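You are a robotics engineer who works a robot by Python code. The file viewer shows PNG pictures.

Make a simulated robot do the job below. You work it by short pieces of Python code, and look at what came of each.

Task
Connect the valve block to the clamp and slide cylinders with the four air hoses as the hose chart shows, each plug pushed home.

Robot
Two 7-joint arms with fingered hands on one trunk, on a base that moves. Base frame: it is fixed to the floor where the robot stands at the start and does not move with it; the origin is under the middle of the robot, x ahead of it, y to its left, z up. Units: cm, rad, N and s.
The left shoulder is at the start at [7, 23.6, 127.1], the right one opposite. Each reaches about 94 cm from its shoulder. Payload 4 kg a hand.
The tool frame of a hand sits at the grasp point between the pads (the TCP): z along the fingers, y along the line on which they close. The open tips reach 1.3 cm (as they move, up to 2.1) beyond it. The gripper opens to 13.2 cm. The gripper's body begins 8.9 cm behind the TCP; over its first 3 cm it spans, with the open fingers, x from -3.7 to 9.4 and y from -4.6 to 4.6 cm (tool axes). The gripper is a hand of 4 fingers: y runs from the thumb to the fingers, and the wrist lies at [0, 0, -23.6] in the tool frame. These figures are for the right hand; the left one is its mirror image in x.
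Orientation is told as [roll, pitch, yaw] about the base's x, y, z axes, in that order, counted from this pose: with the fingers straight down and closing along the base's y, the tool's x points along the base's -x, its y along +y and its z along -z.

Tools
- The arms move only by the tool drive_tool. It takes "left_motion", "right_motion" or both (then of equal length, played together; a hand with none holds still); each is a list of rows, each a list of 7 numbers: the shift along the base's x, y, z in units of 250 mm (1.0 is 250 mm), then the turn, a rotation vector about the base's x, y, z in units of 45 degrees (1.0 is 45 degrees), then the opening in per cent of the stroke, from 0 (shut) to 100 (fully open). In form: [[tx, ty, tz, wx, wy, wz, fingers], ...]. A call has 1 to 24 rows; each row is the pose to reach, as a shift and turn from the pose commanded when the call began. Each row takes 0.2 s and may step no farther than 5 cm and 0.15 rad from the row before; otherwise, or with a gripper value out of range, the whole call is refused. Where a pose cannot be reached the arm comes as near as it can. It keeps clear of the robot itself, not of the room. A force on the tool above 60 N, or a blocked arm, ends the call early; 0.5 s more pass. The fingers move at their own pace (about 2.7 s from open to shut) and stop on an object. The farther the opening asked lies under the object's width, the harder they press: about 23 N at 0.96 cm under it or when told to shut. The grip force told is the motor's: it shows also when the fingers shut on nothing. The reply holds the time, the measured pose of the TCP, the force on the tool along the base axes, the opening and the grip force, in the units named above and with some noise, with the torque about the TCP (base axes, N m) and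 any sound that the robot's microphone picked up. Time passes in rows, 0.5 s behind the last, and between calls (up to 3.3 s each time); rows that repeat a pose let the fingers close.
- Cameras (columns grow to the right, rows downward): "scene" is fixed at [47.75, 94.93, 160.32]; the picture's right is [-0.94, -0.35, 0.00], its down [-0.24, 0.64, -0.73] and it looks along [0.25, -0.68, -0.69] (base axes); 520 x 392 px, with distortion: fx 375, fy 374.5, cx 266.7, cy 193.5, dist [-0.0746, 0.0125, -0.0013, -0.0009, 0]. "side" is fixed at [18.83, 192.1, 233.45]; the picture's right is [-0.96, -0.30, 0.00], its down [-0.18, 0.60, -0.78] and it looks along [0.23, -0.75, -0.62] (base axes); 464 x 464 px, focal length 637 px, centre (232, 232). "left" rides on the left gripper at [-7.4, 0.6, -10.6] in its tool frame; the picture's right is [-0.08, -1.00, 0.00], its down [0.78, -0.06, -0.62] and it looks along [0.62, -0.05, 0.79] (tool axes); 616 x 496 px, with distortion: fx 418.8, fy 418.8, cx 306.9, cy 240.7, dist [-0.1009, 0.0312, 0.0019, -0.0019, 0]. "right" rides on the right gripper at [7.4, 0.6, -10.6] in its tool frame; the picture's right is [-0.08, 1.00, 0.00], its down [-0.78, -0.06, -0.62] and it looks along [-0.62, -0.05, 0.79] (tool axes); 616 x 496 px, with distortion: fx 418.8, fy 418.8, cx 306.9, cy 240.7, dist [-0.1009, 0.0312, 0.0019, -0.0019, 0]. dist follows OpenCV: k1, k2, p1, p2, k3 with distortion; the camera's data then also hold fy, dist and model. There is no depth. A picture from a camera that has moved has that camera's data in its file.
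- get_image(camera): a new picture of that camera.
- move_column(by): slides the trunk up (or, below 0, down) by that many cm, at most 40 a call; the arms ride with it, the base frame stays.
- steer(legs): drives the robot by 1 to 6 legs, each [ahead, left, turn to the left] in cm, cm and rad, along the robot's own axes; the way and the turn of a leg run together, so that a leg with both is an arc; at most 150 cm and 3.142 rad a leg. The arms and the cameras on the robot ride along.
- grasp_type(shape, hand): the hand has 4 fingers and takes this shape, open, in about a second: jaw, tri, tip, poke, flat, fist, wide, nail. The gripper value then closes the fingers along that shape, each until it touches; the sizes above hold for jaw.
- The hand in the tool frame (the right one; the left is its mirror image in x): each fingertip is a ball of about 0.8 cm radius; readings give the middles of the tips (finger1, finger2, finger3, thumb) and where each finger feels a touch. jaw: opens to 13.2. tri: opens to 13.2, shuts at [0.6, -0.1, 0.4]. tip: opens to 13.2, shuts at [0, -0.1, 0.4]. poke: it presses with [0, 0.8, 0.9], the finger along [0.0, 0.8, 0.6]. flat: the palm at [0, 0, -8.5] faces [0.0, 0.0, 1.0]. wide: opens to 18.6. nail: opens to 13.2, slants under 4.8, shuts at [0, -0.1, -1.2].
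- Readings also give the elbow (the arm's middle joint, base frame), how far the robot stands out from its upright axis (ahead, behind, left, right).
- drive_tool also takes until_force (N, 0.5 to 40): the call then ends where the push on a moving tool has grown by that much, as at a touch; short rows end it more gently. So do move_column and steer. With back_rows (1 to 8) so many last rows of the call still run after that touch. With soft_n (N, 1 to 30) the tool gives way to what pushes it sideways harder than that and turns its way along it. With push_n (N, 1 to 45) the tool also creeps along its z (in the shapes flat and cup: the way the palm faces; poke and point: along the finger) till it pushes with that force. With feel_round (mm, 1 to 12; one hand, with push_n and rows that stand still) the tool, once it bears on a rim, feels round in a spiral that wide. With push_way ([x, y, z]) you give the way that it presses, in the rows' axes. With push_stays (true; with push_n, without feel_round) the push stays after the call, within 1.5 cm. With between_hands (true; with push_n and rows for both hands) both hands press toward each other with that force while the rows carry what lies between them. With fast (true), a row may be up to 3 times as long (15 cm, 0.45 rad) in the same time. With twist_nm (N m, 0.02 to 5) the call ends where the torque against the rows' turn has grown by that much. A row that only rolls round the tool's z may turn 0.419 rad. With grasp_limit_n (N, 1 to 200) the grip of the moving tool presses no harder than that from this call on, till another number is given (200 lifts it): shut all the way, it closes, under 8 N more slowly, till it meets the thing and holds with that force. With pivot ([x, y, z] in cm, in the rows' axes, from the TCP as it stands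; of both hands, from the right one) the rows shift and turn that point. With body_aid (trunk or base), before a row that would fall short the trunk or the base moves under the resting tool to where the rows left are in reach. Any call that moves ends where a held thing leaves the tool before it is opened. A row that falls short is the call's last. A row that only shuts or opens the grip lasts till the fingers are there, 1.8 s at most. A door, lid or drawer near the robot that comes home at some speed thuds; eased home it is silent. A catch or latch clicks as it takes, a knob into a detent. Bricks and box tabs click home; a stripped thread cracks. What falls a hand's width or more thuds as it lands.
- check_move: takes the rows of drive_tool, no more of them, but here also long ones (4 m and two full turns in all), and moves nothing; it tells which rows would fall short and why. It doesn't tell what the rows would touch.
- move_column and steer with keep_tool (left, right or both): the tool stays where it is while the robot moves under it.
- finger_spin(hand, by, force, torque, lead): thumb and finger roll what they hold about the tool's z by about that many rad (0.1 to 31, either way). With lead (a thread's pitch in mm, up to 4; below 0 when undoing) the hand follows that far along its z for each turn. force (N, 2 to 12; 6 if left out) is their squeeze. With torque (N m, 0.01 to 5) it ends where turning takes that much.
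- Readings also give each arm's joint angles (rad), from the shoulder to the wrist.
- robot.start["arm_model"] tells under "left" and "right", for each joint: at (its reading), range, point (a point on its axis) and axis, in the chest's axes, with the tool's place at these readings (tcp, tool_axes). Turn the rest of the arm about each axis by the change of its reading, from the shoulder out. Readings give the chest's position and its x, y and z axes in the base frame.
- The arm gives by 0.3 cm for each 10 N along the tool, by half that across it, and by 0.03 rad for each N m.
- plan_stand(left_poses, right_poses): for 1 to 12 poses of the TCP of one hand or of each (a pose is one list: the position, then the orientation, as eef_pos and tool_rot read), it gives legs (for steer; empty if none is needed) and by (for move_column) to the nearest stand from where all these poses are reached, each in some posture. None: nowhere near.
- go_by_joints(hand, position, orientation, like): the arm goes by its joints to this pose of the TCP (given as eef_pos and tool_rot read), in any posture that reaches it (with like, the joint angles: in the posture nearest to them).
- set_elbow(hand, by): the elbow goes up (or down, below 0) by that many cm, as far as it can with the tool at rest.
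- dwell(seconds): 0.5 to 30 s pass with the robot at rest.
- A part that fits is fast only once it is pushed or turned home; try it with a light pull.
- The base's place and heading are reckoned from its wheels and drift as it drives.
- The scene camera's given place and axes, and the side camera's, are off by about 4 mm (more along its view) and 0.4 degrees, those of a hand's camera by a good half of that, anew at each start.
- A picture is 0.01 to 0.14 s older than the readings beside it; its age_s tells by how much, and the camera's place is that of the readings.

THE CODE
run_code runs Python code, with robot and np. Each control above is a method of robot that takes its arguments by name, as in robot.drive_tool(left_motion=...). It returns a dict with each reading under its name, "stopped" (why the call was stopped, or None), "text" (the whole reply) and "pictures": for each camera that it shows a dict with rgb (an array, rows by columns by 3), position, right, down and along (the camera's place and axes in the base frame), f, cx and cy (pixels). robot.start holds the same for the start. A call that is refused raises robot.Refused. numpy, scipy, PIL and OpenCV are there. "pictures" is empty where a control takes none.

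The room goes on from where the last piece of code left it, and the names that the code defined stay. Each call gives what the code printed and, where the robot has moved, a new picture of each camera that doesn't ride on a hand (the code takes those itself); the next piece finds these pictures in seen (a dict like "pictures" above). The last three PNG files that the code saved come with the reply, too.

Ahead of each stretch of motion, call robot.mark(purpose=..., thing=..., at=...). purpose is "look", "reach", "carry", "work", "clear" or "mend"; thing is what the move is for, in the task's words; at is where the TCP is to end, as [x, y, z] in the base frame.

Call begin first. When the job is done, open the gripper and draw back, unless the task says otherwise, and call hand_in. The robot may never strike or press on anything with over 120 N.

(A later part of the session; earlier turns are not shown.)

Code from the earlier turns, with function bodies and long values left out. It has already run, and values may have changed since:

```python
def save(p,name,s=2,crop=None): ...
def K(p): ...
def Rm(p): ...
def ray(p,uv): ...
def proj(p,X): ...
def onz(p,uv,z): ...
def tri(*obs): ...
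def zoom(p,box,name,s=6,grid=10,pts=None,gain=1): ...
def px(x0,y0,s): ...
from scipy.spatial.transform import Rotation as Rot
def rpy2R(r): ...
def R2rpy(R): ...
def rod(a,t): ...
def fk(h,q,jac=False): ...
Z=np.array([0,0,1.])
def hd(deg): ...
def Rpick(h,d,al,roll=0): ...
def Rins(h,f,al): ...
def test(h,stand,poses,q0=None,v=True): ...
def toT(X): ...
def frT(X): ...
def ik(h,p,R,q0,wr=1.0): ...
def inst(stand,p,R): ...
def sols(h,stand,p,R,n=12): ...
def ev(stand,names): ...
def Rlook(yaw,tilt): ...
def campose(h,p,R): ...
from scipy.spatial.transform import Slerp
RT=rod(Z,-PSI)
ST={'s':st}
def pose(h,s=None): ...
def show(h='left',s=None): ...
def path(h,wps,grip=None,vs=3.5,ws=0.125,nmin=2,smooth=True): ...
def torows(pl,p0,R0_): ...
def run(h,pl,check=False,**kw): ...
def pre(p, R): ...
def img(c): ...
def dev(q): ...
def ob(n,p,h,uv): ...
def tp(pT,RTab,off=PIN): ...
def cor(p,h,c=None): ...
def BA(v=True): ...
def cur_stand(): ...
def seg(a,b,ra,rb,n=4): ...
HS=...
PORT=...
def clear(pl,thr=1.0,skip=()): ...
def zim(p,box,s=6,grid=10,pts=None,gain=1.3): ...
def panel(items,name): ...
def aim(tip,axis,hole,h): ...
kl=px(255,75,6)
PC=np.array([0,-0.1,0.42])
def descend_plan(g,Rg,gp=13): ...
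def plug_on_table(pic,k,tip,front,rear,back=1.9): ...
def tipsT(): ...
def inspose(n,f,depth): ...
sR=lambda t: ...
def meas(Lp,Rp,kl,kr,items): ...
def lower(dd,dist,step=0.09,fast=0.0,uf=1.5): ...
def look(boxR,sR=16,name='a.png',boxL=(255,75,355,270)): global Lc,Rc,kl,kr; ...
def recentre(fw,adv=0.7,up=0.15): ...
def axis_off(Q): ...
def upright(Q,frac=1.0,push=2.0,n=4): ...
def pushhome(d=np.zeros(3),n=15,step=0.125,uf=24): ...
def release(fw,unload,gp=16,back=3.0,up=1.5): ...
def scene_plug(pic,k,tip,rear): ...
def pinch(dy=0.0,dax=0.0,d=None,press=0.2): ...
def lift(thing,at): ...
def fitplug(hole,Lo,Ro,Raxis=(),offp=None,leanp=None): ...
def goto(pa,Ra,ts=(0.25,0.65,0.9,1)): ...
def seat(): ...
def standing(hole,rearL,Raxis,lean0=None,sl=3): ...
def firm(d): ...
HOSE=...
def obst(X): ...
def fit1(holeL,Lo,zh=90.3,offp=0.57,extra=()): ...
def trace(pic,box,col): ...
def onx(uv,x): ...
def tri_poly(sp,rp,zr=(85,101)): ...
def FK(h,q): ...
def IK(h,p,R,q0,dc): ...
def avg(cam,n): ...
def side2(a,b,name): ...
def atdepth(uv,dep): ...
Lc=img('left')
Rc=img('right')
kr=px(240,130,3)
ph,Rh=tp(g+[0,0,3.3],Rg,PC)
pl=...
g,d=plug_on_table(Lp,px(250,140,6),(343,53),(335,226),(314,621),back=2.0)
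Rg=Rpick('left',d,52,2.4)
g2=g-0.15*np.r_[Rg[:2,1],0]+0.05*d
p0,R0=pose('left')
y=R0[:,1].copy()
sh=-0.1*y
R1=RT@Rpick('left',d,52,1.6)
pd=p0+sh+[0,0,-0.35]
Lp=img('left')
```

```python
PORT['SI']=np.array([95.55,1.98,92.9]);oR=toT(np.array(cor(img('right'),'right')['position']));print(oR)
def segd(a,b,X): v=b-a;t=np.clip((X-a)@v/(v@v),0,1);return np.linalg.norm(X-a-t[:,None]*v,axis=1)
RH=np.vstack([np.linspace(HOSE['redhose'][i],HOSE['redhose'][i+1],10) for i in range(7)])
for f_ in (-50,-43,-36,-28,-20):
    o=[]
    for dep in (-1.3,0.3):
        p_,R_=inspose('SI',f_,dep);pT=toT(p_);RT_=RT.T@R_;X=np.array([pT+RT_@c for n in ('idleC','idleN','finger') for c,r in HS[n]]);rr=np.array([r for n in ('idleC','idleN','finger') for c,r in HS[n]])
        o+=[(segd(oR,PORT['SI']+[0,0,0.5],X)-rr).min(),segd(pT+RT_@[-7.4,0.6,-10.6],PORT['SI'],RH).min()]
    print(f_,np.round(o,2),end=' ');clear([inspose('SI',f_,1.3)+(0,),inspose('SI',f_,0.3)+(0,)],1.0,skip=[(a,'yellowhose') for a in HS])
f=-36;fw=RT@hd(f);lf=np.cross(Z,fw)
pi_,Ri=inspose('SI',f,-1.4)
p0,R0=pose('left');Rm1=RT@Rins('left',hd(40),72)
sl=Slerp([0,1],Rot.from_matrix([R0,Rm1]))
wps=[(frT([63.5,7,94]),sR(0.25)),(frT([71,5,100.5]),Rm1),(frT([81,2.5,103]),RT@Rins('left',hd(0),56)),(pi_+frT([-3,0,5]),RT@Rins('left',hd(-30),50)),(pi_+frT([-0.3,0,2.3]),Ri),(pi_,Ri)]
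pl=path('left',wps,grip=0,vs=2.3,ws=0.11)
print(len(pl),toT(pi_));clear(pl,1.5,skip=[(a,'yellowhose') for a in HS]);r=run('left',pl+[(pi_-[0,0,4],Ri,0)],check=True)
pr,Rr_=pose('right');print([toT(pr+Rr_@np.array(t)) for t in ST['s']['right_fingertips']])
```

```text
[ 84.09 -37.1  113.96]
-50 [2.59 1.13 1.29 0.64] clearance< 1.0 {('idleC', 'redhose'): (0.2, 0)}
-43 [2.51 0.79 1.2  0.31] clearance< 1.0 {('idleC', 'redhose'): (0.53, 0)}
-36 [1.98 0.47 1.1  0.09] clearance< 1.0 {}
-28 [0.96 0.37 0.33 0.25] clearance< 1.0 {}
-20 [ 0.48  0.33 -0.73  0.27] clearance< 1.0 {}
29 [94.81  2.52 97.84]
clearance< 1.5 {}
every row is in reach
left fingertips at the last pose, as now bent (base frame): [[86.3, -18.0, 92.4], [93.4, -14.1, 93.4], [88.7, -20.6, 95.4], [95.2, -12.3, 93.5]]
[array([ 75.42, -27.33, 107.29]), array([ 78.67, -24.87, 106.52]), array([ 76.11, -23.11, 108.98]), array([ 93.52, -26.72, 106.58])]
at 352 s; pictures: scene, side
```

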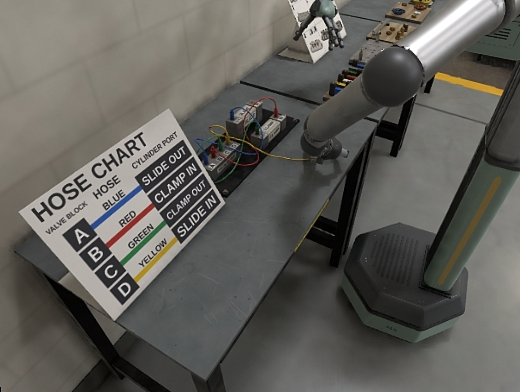

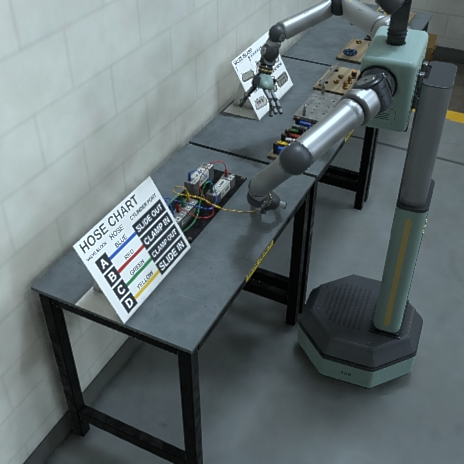

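```python
f=-38;fw=RT@hd(f);lf=np.cross(Z,fw)
pi_,Ri=inspose('SI',f,-1.4)
wps=[(frT([63.5,7.5,94]),sR(0.25)),(frT([71,8,101]),Rm1),(frT([81,8,104.5]),RT@Rins('left',hd(0),56)),(pi_+frT([-3,2.5,6]),RT@Rins('left',hd(-31),50)),(pi_+frT([-0.3,0.2,2.3]),Ri),(pi_,Ri)]
pl=path('left',wps,grip=0,vs=2.3,ws=0.11)
clear(pl,1.5,skip=[(a,'yellowhose') for a in HS])
run('left',pl);show()
look((246,240,291,325),14,boxL=(255,60,355,270))
zim(Lc,(0,0,616,496),2,grid=50).save('b.png')
S=img('scene');zim(S,(170,70,330,210),6).save('c.png')
```

```text
clearance< 1.5 {}
t 360.7 stopped None | T [94.97  2.9  97.99] rpy [0.0, 0.699, 2.308] F [-0.4, -0.1, 0.4] M [0.0, -0.01, 0.01] gap 0.65 grip 3.4
   tips [[-2.34, 9.09, -0.34], [-0.08, 1.06, 0.46], [2.34, 9.13, -0.46], [-0.01, -1.4, 0.36]] q [1.524, 0.585, -2.157, 1.386, -0.262, 0.007, 0.093]
   > left_touch: [-, [0.19, 0.4, 0.7], -, [0.22, -0.74, 0.6]]
   > left joints allow a turn about the tool's z of: [3.316, -4.887]
offsets [   0  600 1230]
at 361 s; pictures: scene, side, a.png, b.png, c.png
```

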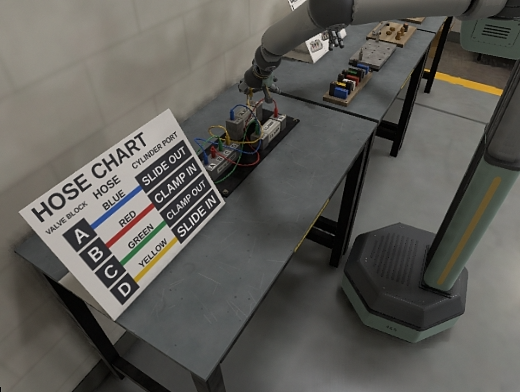

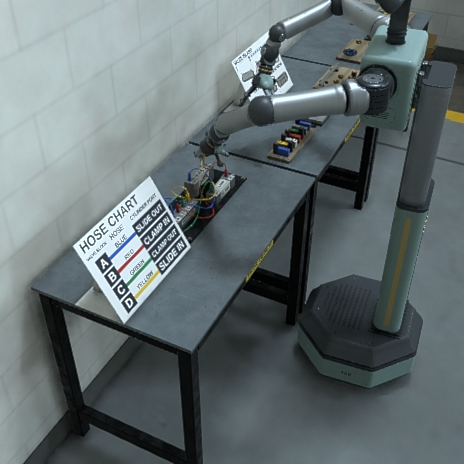

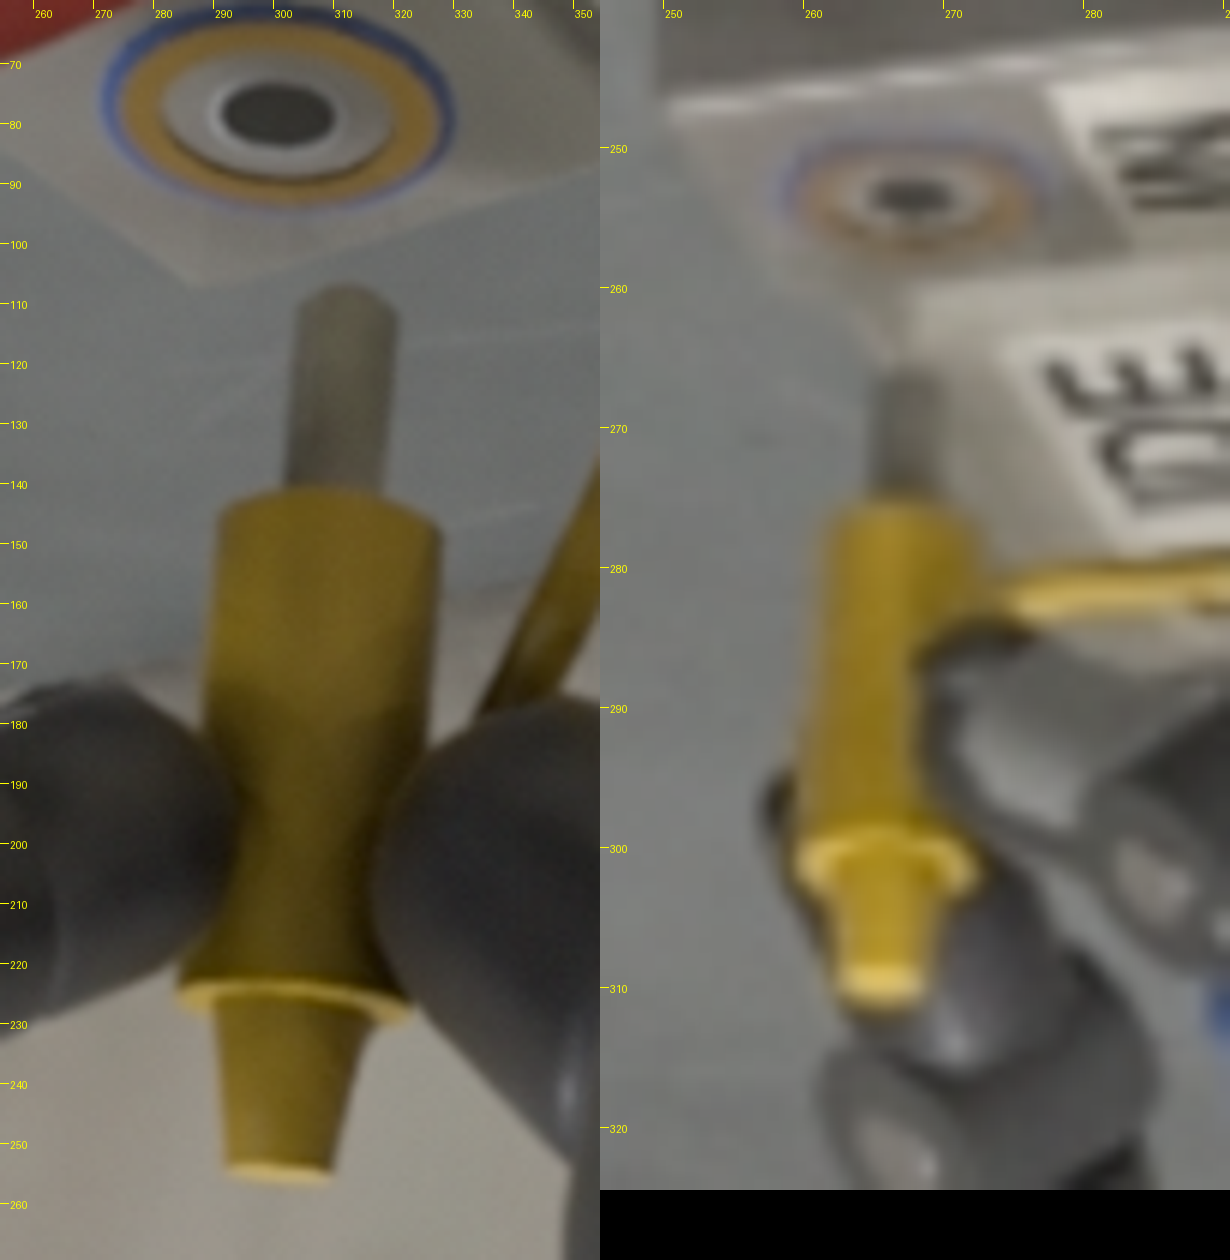

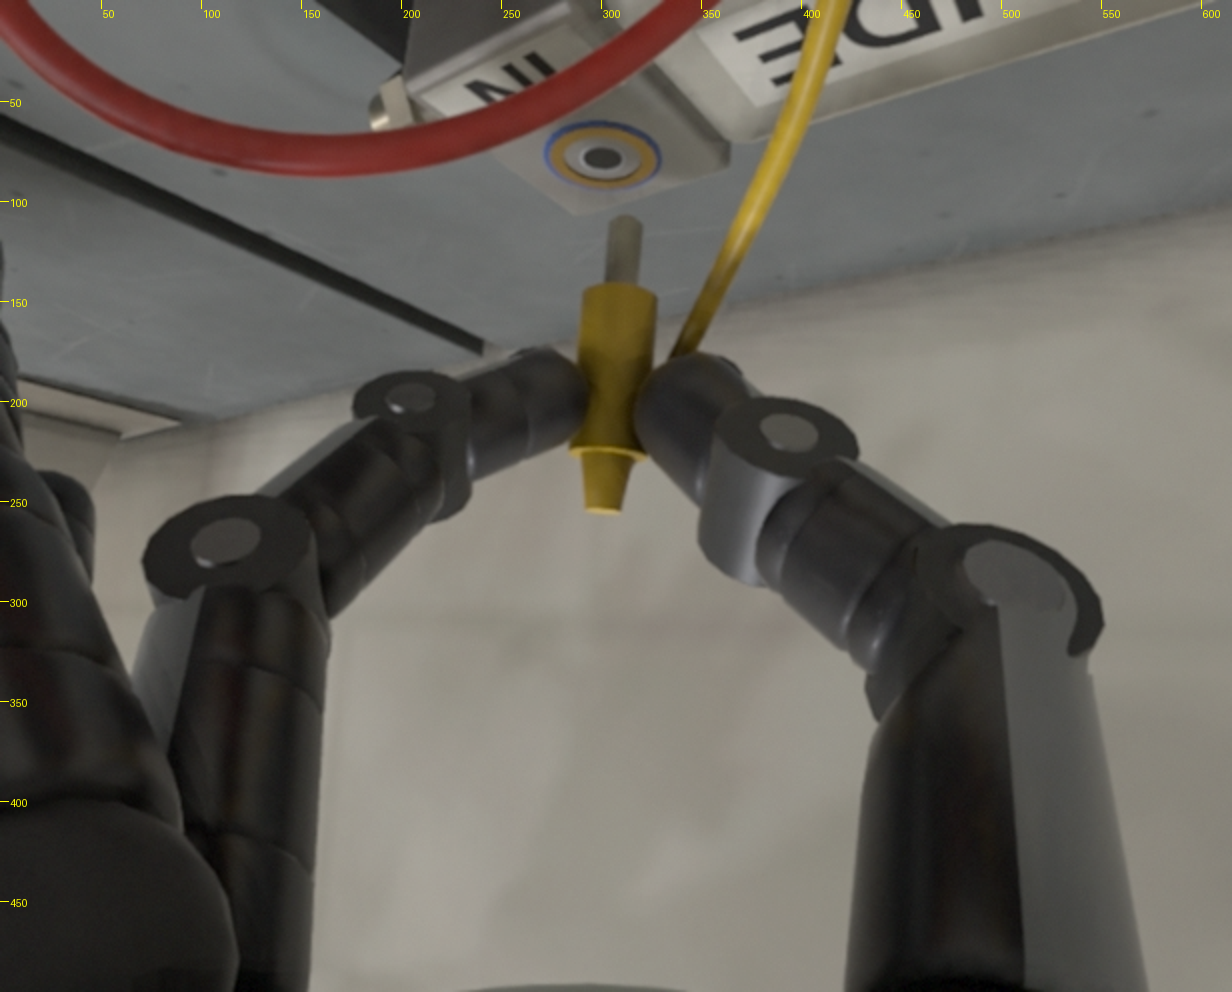

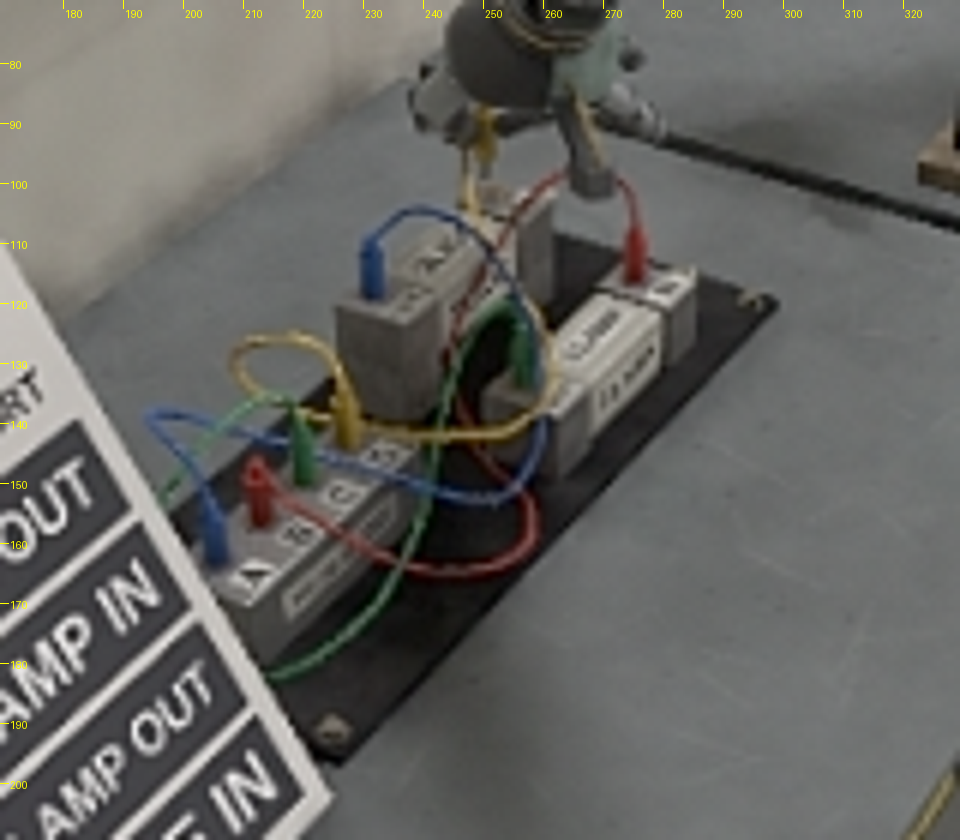

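```python
Q=fitplug([(278,115),(910,197)],{'tip':(349,310),'front':(331,527),'rear':(296,1004),'cone':(281,1173)},{'tip':(906,382),'front':(903,522),'rear':(887,866),'cone':(880,983)},[],0.62)
```

```text
hole [95.49  1.97 92.95] [array([1.5, 2.6]), array([ 0.6, -0.7])] hole-tip [-0.15 -0.46 -1.29] fwd 0.17 lean(top) [ 0.67 -2.35] fwd lean 2.0 offset 0.63 res [-0.2 -1.1  0.3 -1.5 -0.5  2.   0.4  0.7 -0.2 -0.6 -1.   0.1 -0.1 -0.4  0.7 -0.9  0.1]
at 361 s; pictures: none, as the robot has not moved
```

```python
pa,Ra=aim(Q['tip'],Q['tip']-Q['rear'],Q['hole']-0.06*fw,0.45)
robot.mark(purpose='work',thing='yellow hose plug into SLIDE IN',at=(pa-[0,0,2.0]).tolist())
goto(pa,Ra)
look((246,240,291,325),14,boxL=(255,60,355,270))
```

```text
t 361.8 stopped None | T [94.57  2.36 96.89] rpy [0.038, 0.733, 2.331] F [0.3, -0.6, -0.7] M [0.02, 0.02, -0.01] gap 0.65 grip 3.7
   tips [[-2.34, 9.09, -0.34], [-0.08, 1.06, 0.46], [2.34, 9.13, -0.46], [-0.01, -1.4, 0.36]] q [1.484, 0.597, -2.147, 1.379, -0.206, 0.017, 0.079]
   > left_touch: [-, [0.22, 0.42, 0.67], -, [0.19, -0.71, 0.58]]
   > left joints allow a turn about the tool's z of: [3.316, -4.712]
offsets [   0  600 1230]
at 362 s; pictures: scene, side, a.png
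```

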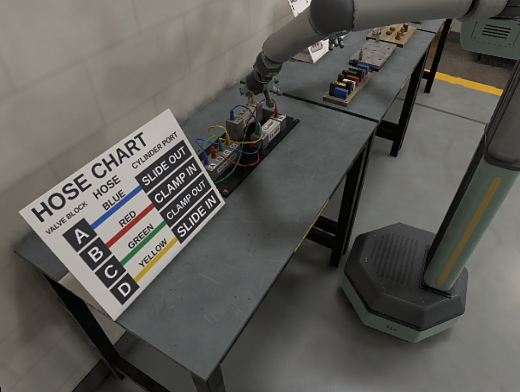

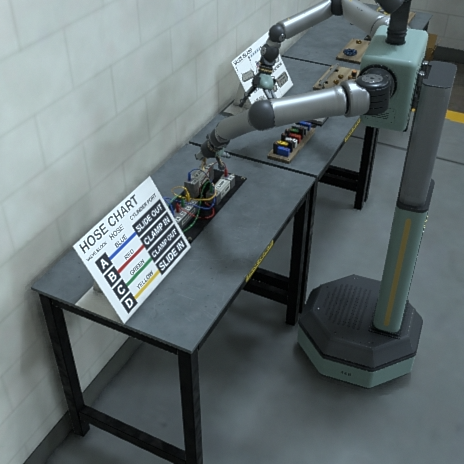

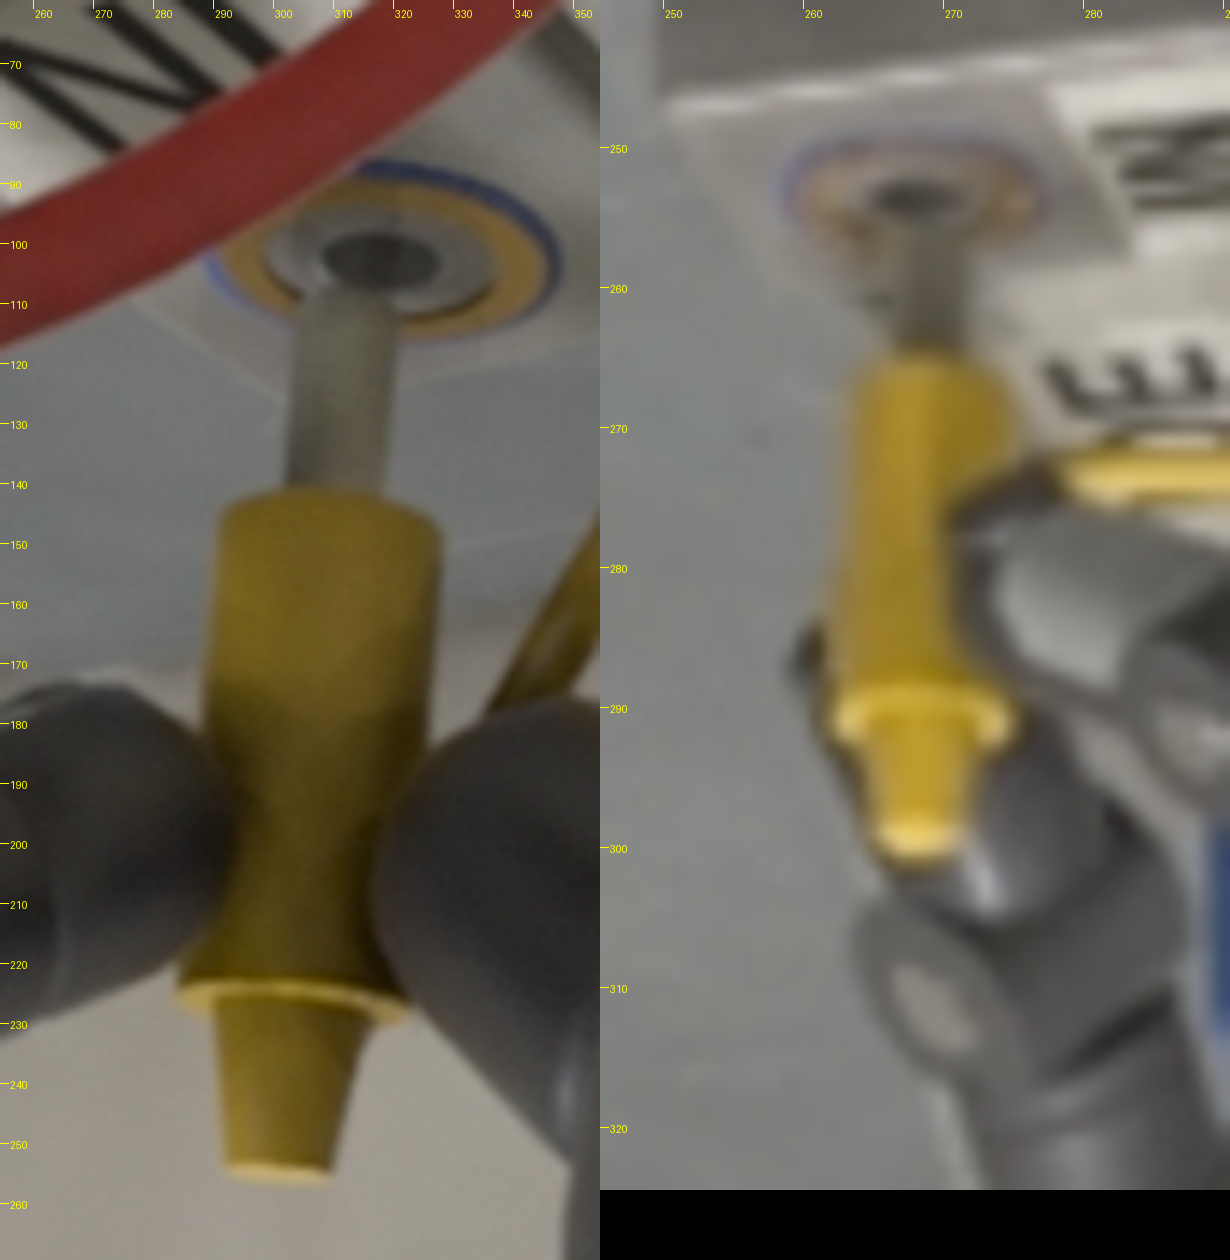

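```python
Q=fitplug([(381,261),(916,199)],{'tip':(349,310),'front':(331,527),'rear':(296,1004),'cone':(281,1173)},{'tip':(936,242),'front':(932,382),'rear':(922,721),'cone':(917,838)},[],0.62)
dd=Q['hole']-Q['tip'];print(dd@fw,dd@lf)
dd=dd-0.08*fw;dd[2]=0
lower(dd*0.9,1.3,uf=1.8)
look((246,240,291,325),14,boxL=(255,60,355,270))
```

```text
hole [95.5   2.04 92.96] [array([0.7, 1.5]), array([ 0.3, -0.4])] hole-tip [ 0.16  0.09 -0.3 ] fwd 0.08 lean(top) [ 0.57 -0.06] fwd lean 0.5 offset 0.57 res [-0.2 -2.   0.3 -1.9 -0.5  2.5  0.3  1.5 -0.9 -1.1 -0.8 -0.3 -0.1 -0.4  0.7 -0.9 -0.5]
0.07588168844180102 0.16772512037452164
t 364.4 stopped stopped in row 10 (left hand): the force on the tool changed by as much as was asked; the commanded pose now lies on the row's line, as far along as the tool got | T [94.66  2.44 96.26] rpy [0.038, 0.733, 2.33] F [0.7, -0.7, -0.2] M [0.01, 0.0, -0.01] gap 0.65 grip 3.7
   tips [[-2.34, 9.09, -0.34], [-0.08, 1.06, 0.46], [2.34, 9.13, -0.46], [-0.01, -1.4, 0.36]] q [1.466, 0.59, -2.145, 1.358, -0.197, 0.023, 0.07]
   > left_touch: [-, [0.2, 0.46, 0.69], -, [0.2, -0.75, 0.6]]
   > left joints allow a turn about the tool's z of: [3.316, -4.887]
   > stopped in row 10 (left hand): the force on the tool changed by as much as was asked; the commanded pose now lies on the row's line, as far along as the tool got
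went [ 0.09  0.08 -0.63]
offsets [   0  600 1230]
at 364 s; pictures: scene, side, a.png
```

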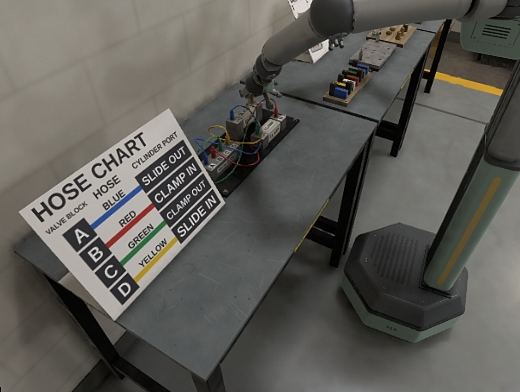

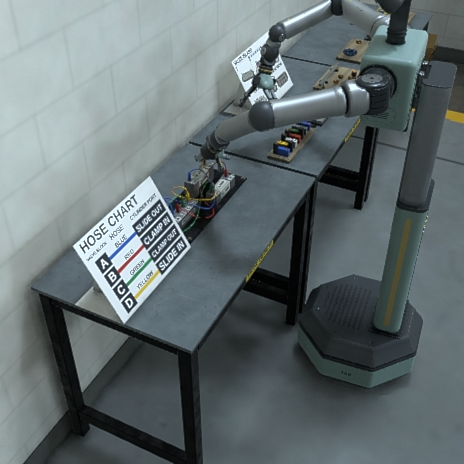

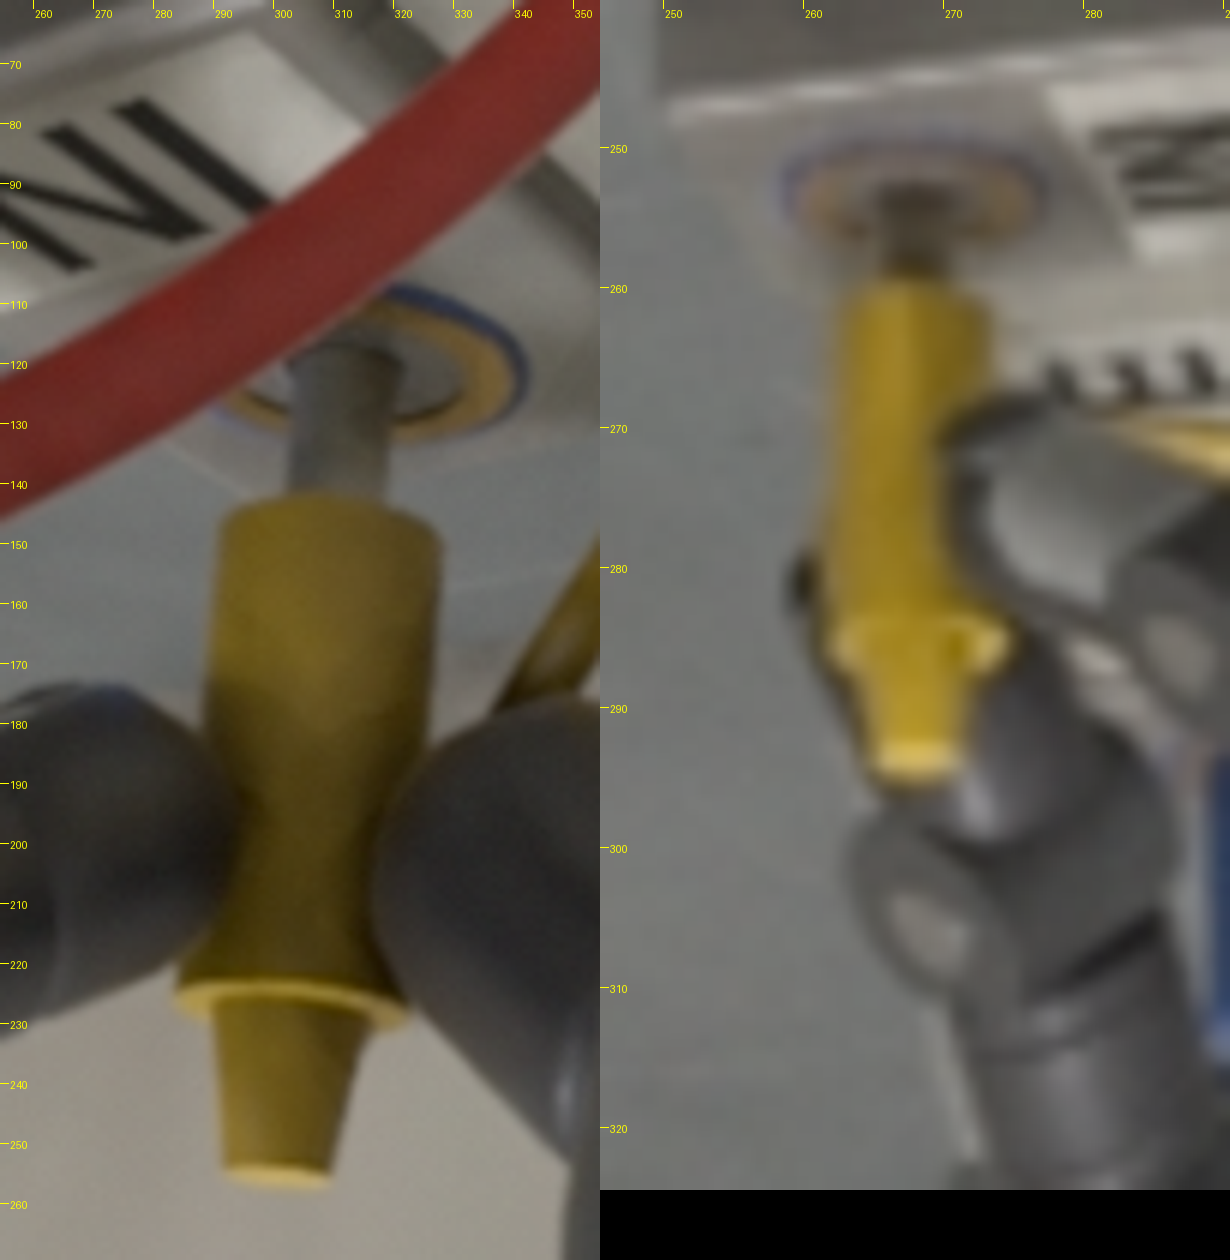

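```python
seat()
recentre(fw,0.75,0.08)
look((246,240,291,325),14,boxL=(255,60,355,270))
```

```text
t 365.8 stopped stopped in row 4 (left hand): the force on the tool changed by as much as was asked; the commanded pose now lies on the row's line, as far along as the tool got | T [94.66  2.44 96.2 ] rpy [0.038, 0.733, 2.33] F [-0.4, -0.3, 1.4] M [0.03, -0.03, 0.01] gap 0.62 grip 3.6
   tips [[-2.34, 9.09, -0.34], [-0.08, 1.06, 0.46], [2.34, 9.13, -0.46], [-0.01, -1.4, 0.36]] q [1.464, 0.59, -2.143, 1.358, -0.197, 0.023, 0.068]
   > left_touch: [-, [0.16, 0.35, 0.56], -, [0.2, -0.8, 0.64]]
   > left joints allow a turn about the tool's z of: [3.316, -4.887]
   > stopped in row 4 (left hand): the force on the tool changed by as much as was asked; the commanded pose now lies on the row's line, as far along as the tool got
t 367.2 stopped None | T [95.14  2.02 96.27] rpy [0.038, 0.732, 2.332] F [0.7, 0.8, -0.7] M [0.01, -0.02, 0.02] gap 1.47 grip 0.0
   tips [[-2.29, 10.09, -1.2], [0.01, 1.49, 0.52], [2.34, 10.2, -1.18], [-0.06, -1.66, 0.41]] q [1.461, 0.572, -2.136, 1.337, -0.204, 0.026, 0.073]
   > left joints allow a turn about the tool's z of: [3.316, -4.887]
offsets [   0  600 1230]
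at 367 s; pictures: scene, side, a.png
```

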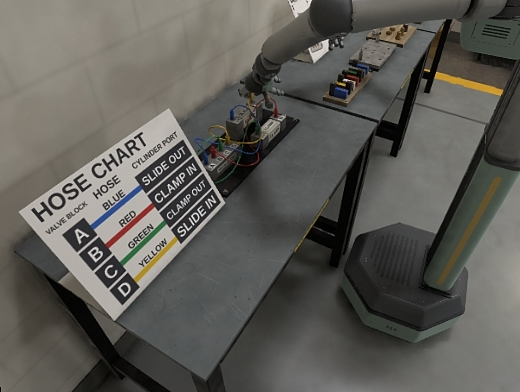

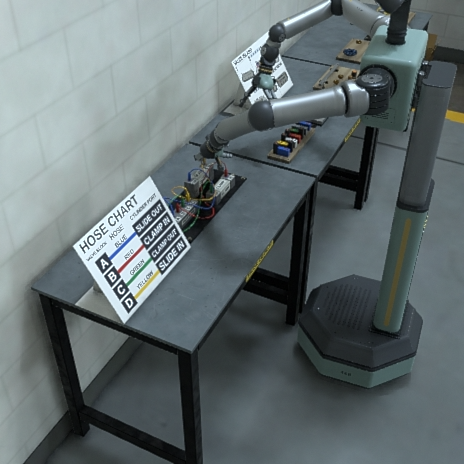

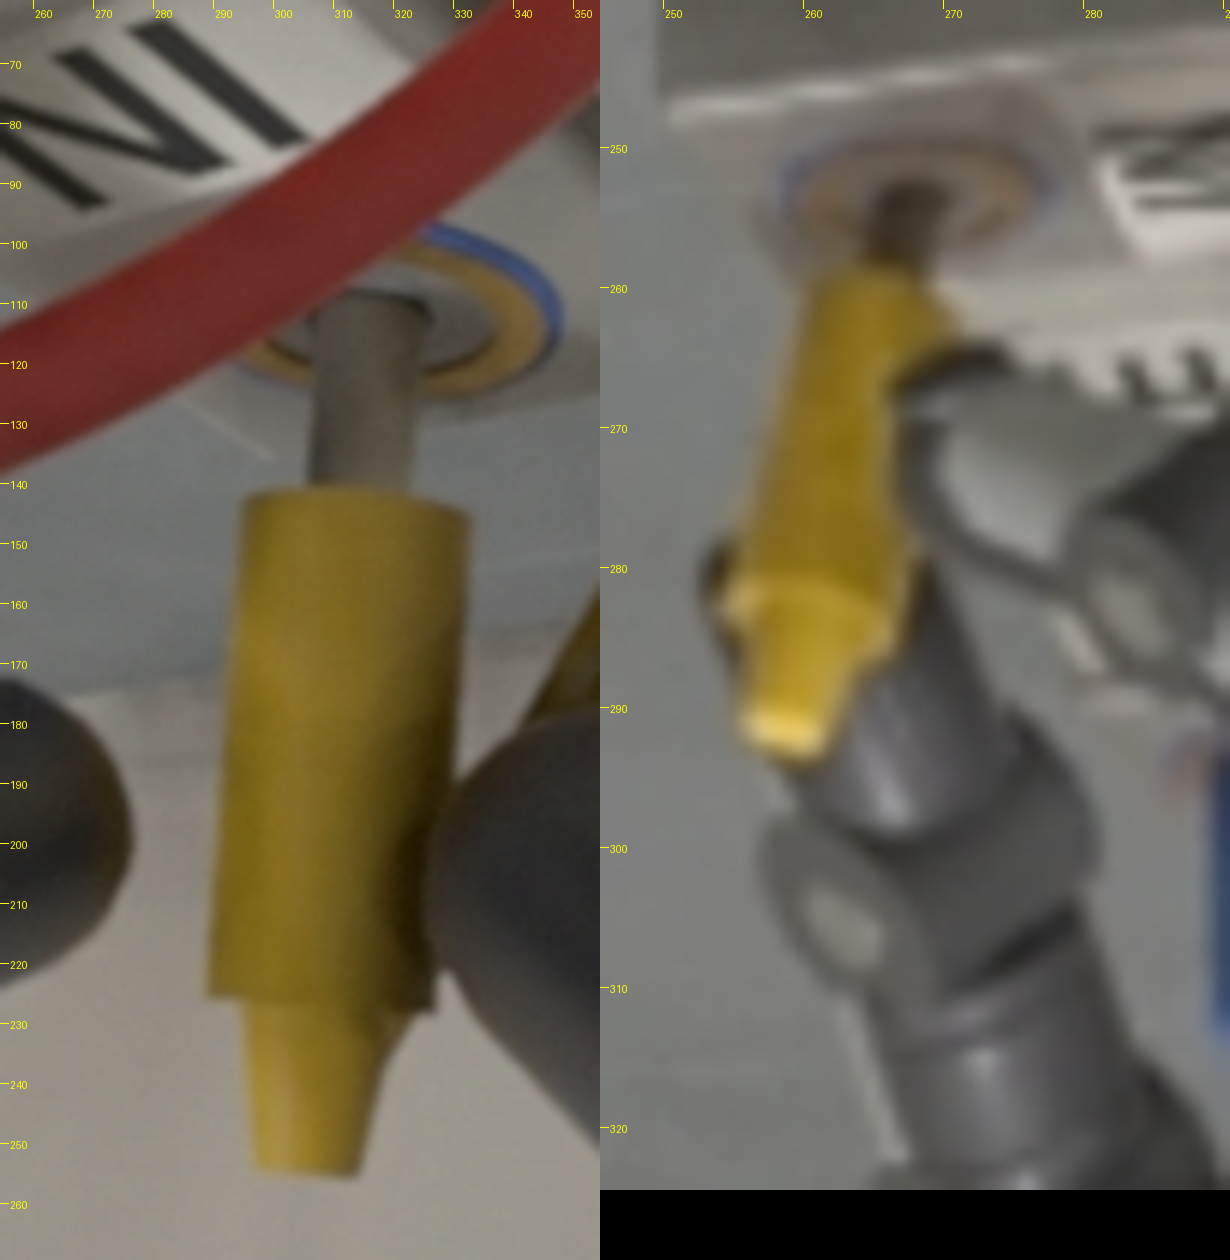

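```python
Q=meas(Lc,Rc,kl,kr,[('hole',(372,317),(911,199)),('rear',(321,1004),(809,618)),('cone',(306,1172),(783,732))])
off,back=axis_off(Q)
Q2=standing([(372,317),(911,199)],(321,1004),[(885,305),(809,618),(783,732)]);off2,_=axis_off(Q2);print(off2@lf)
```

```text
hole [95.55  2.01 92.95] tool [-1.97 -0.33  2.69] [array([1.1, 2.1]), array([ 0.4, -0.5])]
rear [96.18  1.56 96.58] tool [ 1.03 -0.27  0.5 ] [array([1. , 2.4]), array([ 0.3, -0.7])]
cone [96.32  1.45 97.49] tool [ 1.78 -0.25 -0.06] [array([1.2, 3.2]), array([ 0.3, -1. ])]
lean [ 9.91 -7.03] to axis [ 0.67 -0.11 -0.13] fwd 0.59 pinch height 2.95
hole [95.55  2.01 92.95] [array([1.1, 2.1]), array([ 0.4, -0.5])] len 3.71 fwd lean 11.5 res [ 0.   0.   0.1  0.2 -0.1]
lean [ 9.64 -6.79] to axis [ 0.66 -0.1  -0.12] fwd 0.58 pinch height 2.95
0.33012546406878057
at 367 s; pictures: none, as the robot has not moved
```

```python
p,R=pose('left');c_=p+R@np.array([0,-0.09,0.47]);a_=(Q2['rear']-Q2['hole'])/np.linalg.norm(Q2['rear']-Q2['hole'])
axp=Q2['hole']+a_*((c_[2]-0.12-Q2['hole'][2])/a_[2])
f=-26;fw=RT@hd(f);lf=np.cross(Z,fw);dR=Rot.from_rotvec([0,0,np.radians(12)]).as_matrix();R1=dR@R
p1=axp-0.1*lf+0.03*fw-R1@np.array([0,-0.09,0.47]);print(toT(p1-p))
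sl=Slerp([0,1],Rot.from_matrix([R,R1]))
pl=[(p+(p1-p)*t,sR(t),11) for t in (0.2,0.5,0.8,1,1)]
clear(pl,1.0,skip=[(a,'yellowhose') for a in HS])
run('left',pl);show()
look((246,240,291,325),14,boxL=(255,60,355,270))
```

```text
[ 0.55 -0.39 -0.12]
clearance< 1.0 {}
t 368.3 stopped None | T [95.74  1.52 96.24] rpy [0.039, 0.729, 2.543] F [0.4, 0.7, 0.3] M [-0.01, -0.03, -0.02] gap 1.46 grip 0.0
   tips [[-2.29, 10.09, -1.2], [0.01, 1.49, 0.52], [2.34, 10.2, -1.18], [-0.06, -1.66, 0.41]] q [1.436, 0.557, -2.077, 1.393, -0.265, -0.194, 0.234]
   > left_touch: [-, -, -, [-0.07, -0.77, 0.47]]
   > left joints allow a turn about the tool's z of: [3.491, -4.712]
offsets [   0  600 1230]
at 368 s; pictures: scene, side, a.png
```

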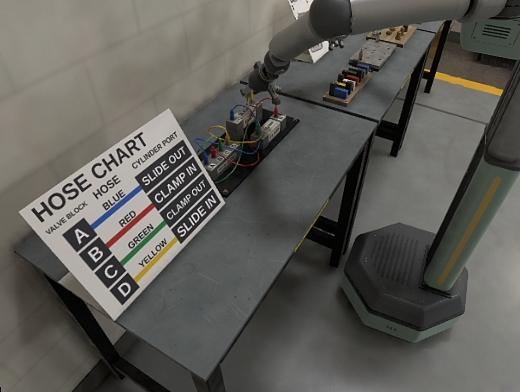

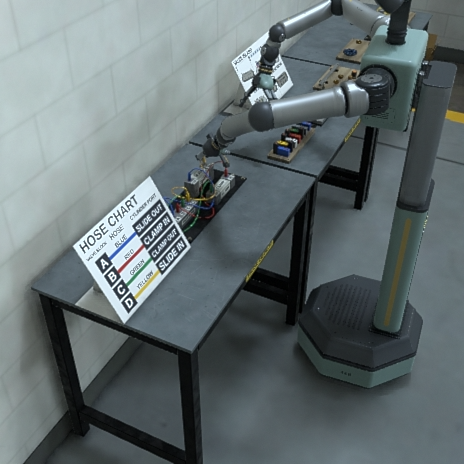

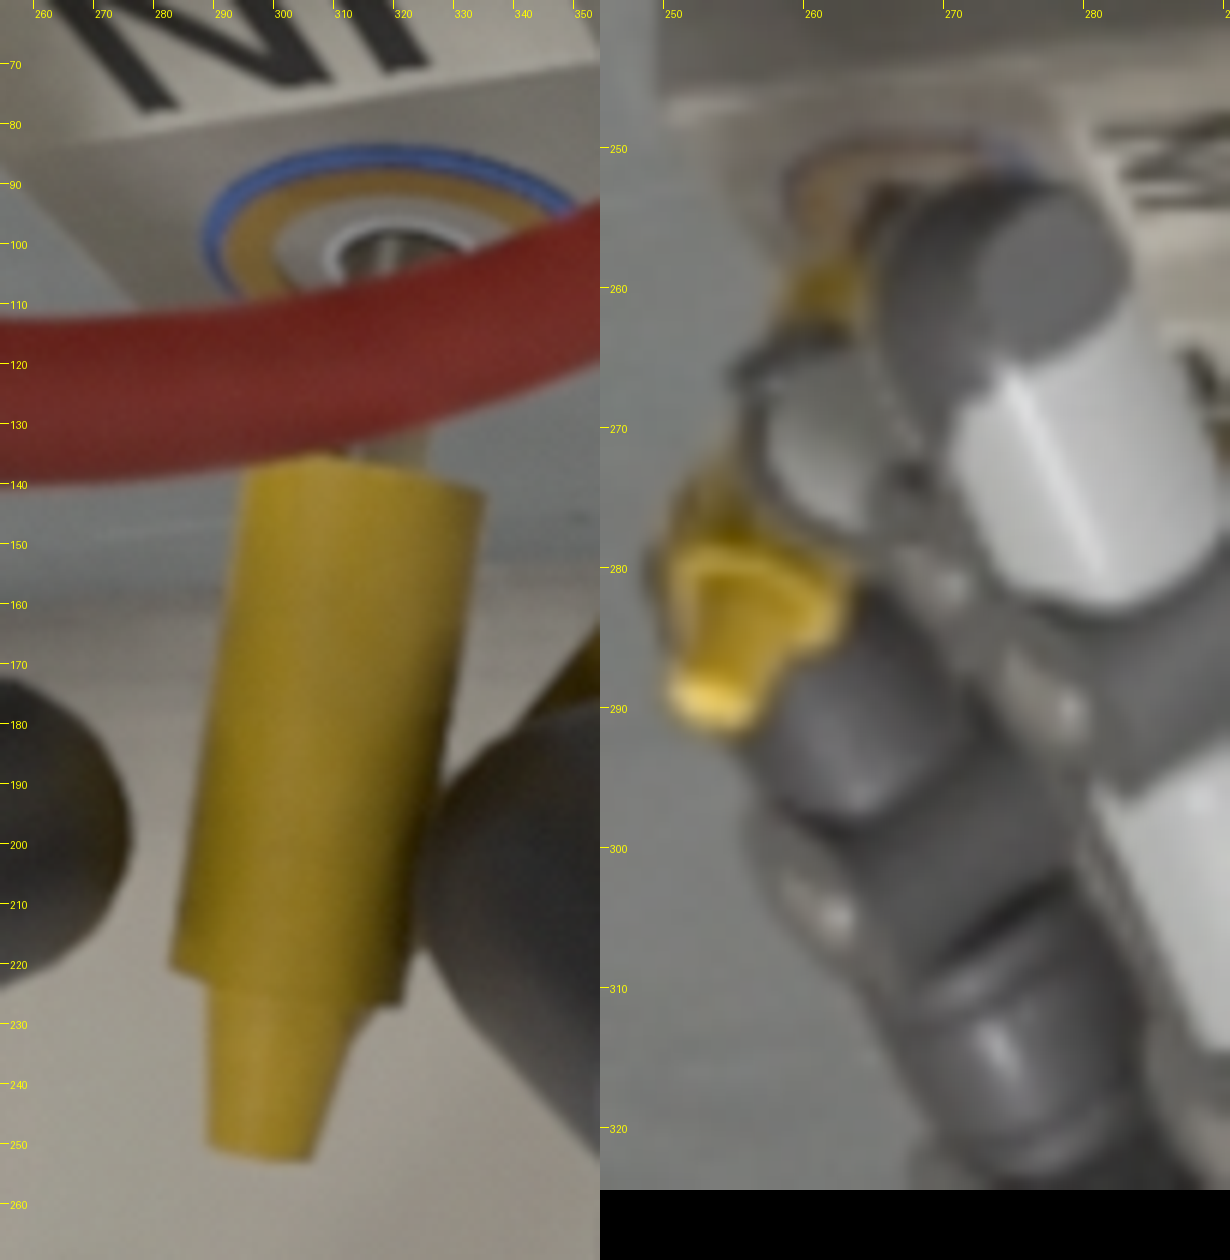

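```python
Q=meas(Lc,Rc,kl,kr,[('hole',(400,262),(911,199)),('rear',(286,985),(757,597)),('cone',(260,1153),(712,700))])
off,back=axis_off(Q);print(off@lf,np.linalg.norm(Q['rear']-Q['hole']))
Q2=standing([(400,262),(911,199)],(286,985),[(757,597),(712,700)]);off2,_=axis_off(Q2);print(off2@lf)
```

```text
hole [95.53  2.   92.93] tool [-2.5  -0.43  2.19] [array([1.1, 2.8]), array([ 0.4, -0.7])]
rear [96.47  1.26 96.48] tool [ 0.74 -0.08  0.34] [array([1.1, 3.2]), array([ 0.3, -1. ])]
cone [96.74  1.06 97.34] tool [ 1.55 -0.   -0.08] [array([1.1, 3.5]), array([ 0.2, -1.1])]
lean [ 15.33 -11.96] to axis [ 0.28  0.08 -0.06] fwd 0.22 pinch height 2.94
0.19110060897637882 3.745861528242585
hole [95.53  2.   92.93] [array([1.1, 2.8]), array([ 0.4, -0.7])] len 3.73 fwd lean 17.9 res [-0.  -0.  -0.5  0.4]
lean [ 15.25 -11.94] to axis [ 0.28  0.08 -0.06] fwd 0.22 pinch height 2.94
0.19024480669478364
at 368 s; pictures: none, as the robot has not moved
```

```python
p,R=pose('left');dd=0.12*fw+0.17*lf
def upr(p,R,Q,frac,n):
    a_=Q['rear']-Q['hole'];a_/=np.linalg.norm(a_);v=np.cross(a_,Z);rv=v/np.linalg.norm(v)*np.arcsin(np.linalg.norm(v))*frac
    return [(Q['hole']+Rot.from_rotvec(rv*t).as_matrix()@(p-Q['hole'])-[0,0,0.15*t],Rot.from_rotvec(rv*t).as_matrix()@R,0) for t in np.linspace(0,1,n+1)[1:]]
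pl=upr(p+dd,R,Q2,0.95,6);pl.append((pl[-1][0]-[0,0,1.0],pl[-1][1],0))
clear(pl,1.5,skip=[(a,'yellowhose') for a in HS]);r=run('left',pl+[(pl[-1][0]-[0,0,1.3],pl[-1][1],0)],check=True)
pT=toT(pl[-1][0]);RT_=RT.T@pl[-1][1];print(pT,'cam',pT+RT_@[-7.6,0.6,-10.9],'wrist',pT+RT_@[0,0,-23.6])
Rc=img('right');zim(Rc,(230,170,450,370),5).save('a.png')
```

```text
clearance< 1.5 {('idleC', 'redhose'): (-0.18, 6), ('finger', 'redhose'): (0.66, 6), ('finger', 'slide'): (1.35, 6), ('thumb', 'slide'): (1.08, 6)}
every row is in reach
left fingertips at the last pose, as now bent (base frame): [[86.5, -20.4, 93.1], [93.7, -14.9, 93.5], [88.4, -21.5, 97.1], [95.5, -12.4, 93.3]]
[95.11  2.26 95.1 ] cam [83.02  7.74 94.2 ] wrist [ 77.6   12.53 107.13]
at 368 s; pictures: scene, side, a.png
```

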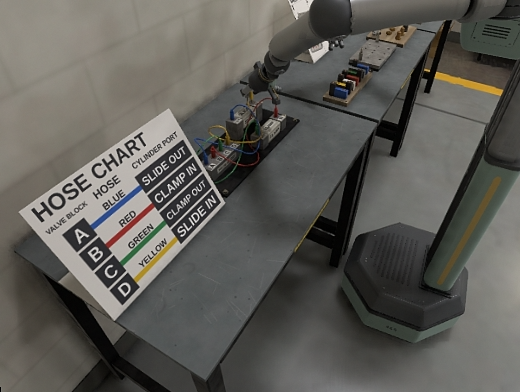

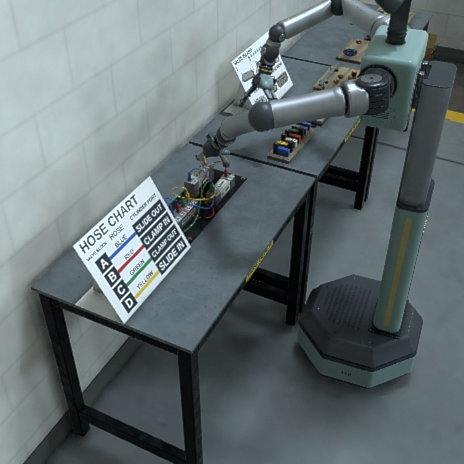

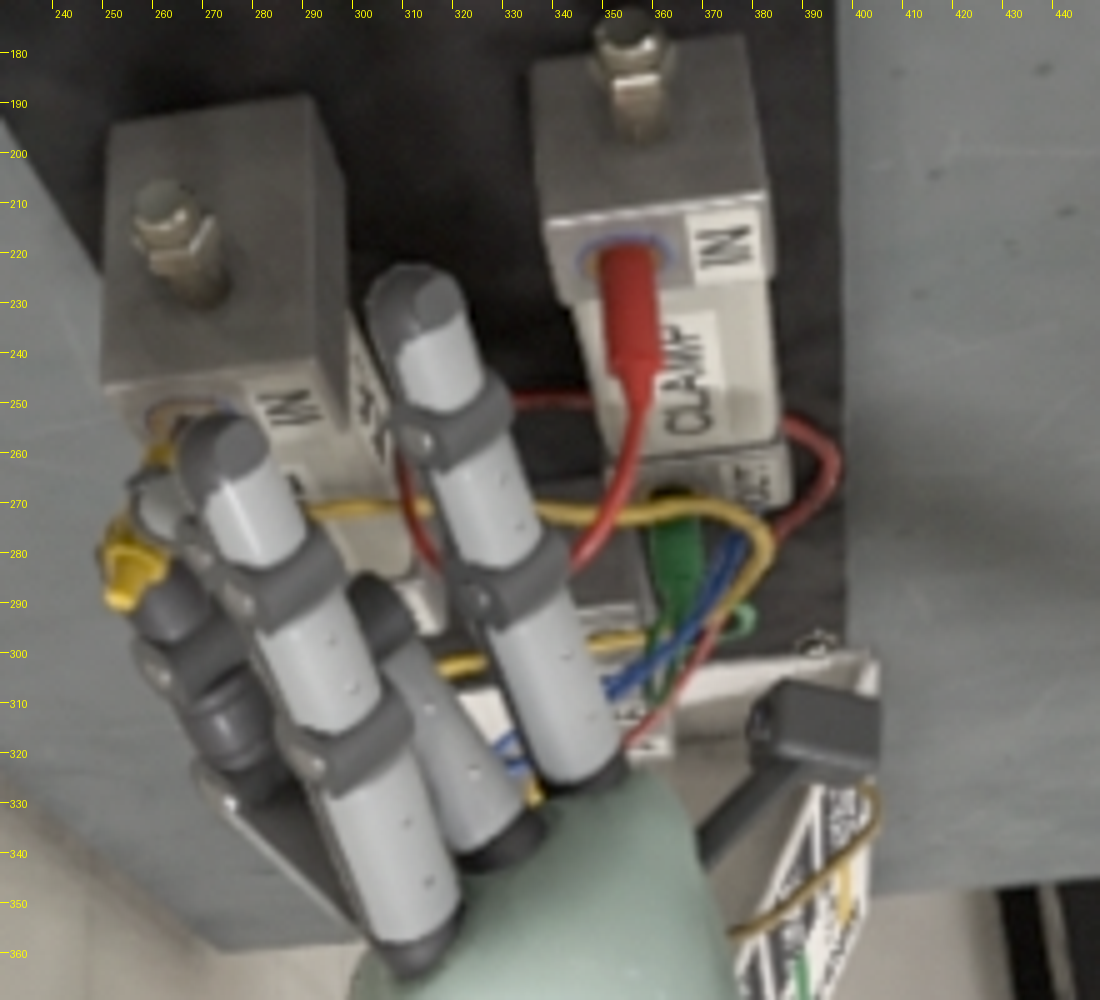

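```python
p,R=pose('left')
run('left',[(p+dd*0.7,R,11),(p+dd,R,0),(p+dd,R,0),(p+dd,R,0),(p+dd,R,0)],grasp_limit_n=20);show()
p,R=pose('left')
run('left',upr(p,R,Q2,0.92,6),until_force=8);show()
look((246,240,291,325),14,boxL=(255,60,355,270))
```

```text
t 370.5 stopped None | T [96.07  1.67 96.01] rpy [0.038, 0.729, 2.542] F [-0.4, 0.2, -0.1] M [-0.03, 0.01, -0.02] gap 0.85 grip 19.9
   tips [[-2.3, 8.13, 0.24], [-0.01, 1.01, 0.51], [2.28, 8.1, 0.3], [0.05, -1.39, 0.29]] q [1.433, 0.553, -2.079, 1.382, -0.264, -0.187, 0.23]
   > left_mean force: [-0.51, 0.44, 0.29]
   > left_touch: [-, [0.1, 0.47, 0.61], -, [-0.02, -0.72, 0.41]]
   > right_mean force: [0.06, 0.11, -0.08]
   > left joints allow a turn about the tool's z of: [3.491, -4.712]
t 372.1 stopped None | T [95.15  2.35 95.93] rpy [0.164, 1.02, 2.641] F [-1.1, -0.6, 0.7] M [-0.02, 0.0, -0.02] gap 0.84 grip 20.3
   tips [[-2.33, 7.74, 0.26], [-0.01, 1.01, 0.51], [2.31, 7.78, 0.45], [0.05, -1.39, 0.29]] q [1.264, 0.667, -2.073, 1.417, 0.192, -0.187, 0.047]
   > left_touch: [-, [0.14, 0.45, 0.6], -, [0.04, -0.71, 0.43]]
   > left joints allow a turn about the tool's z of: [3.316, -4.712]
offsets [   0  600 1230]
at 372 s; pictures: scene, side, a.png
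```

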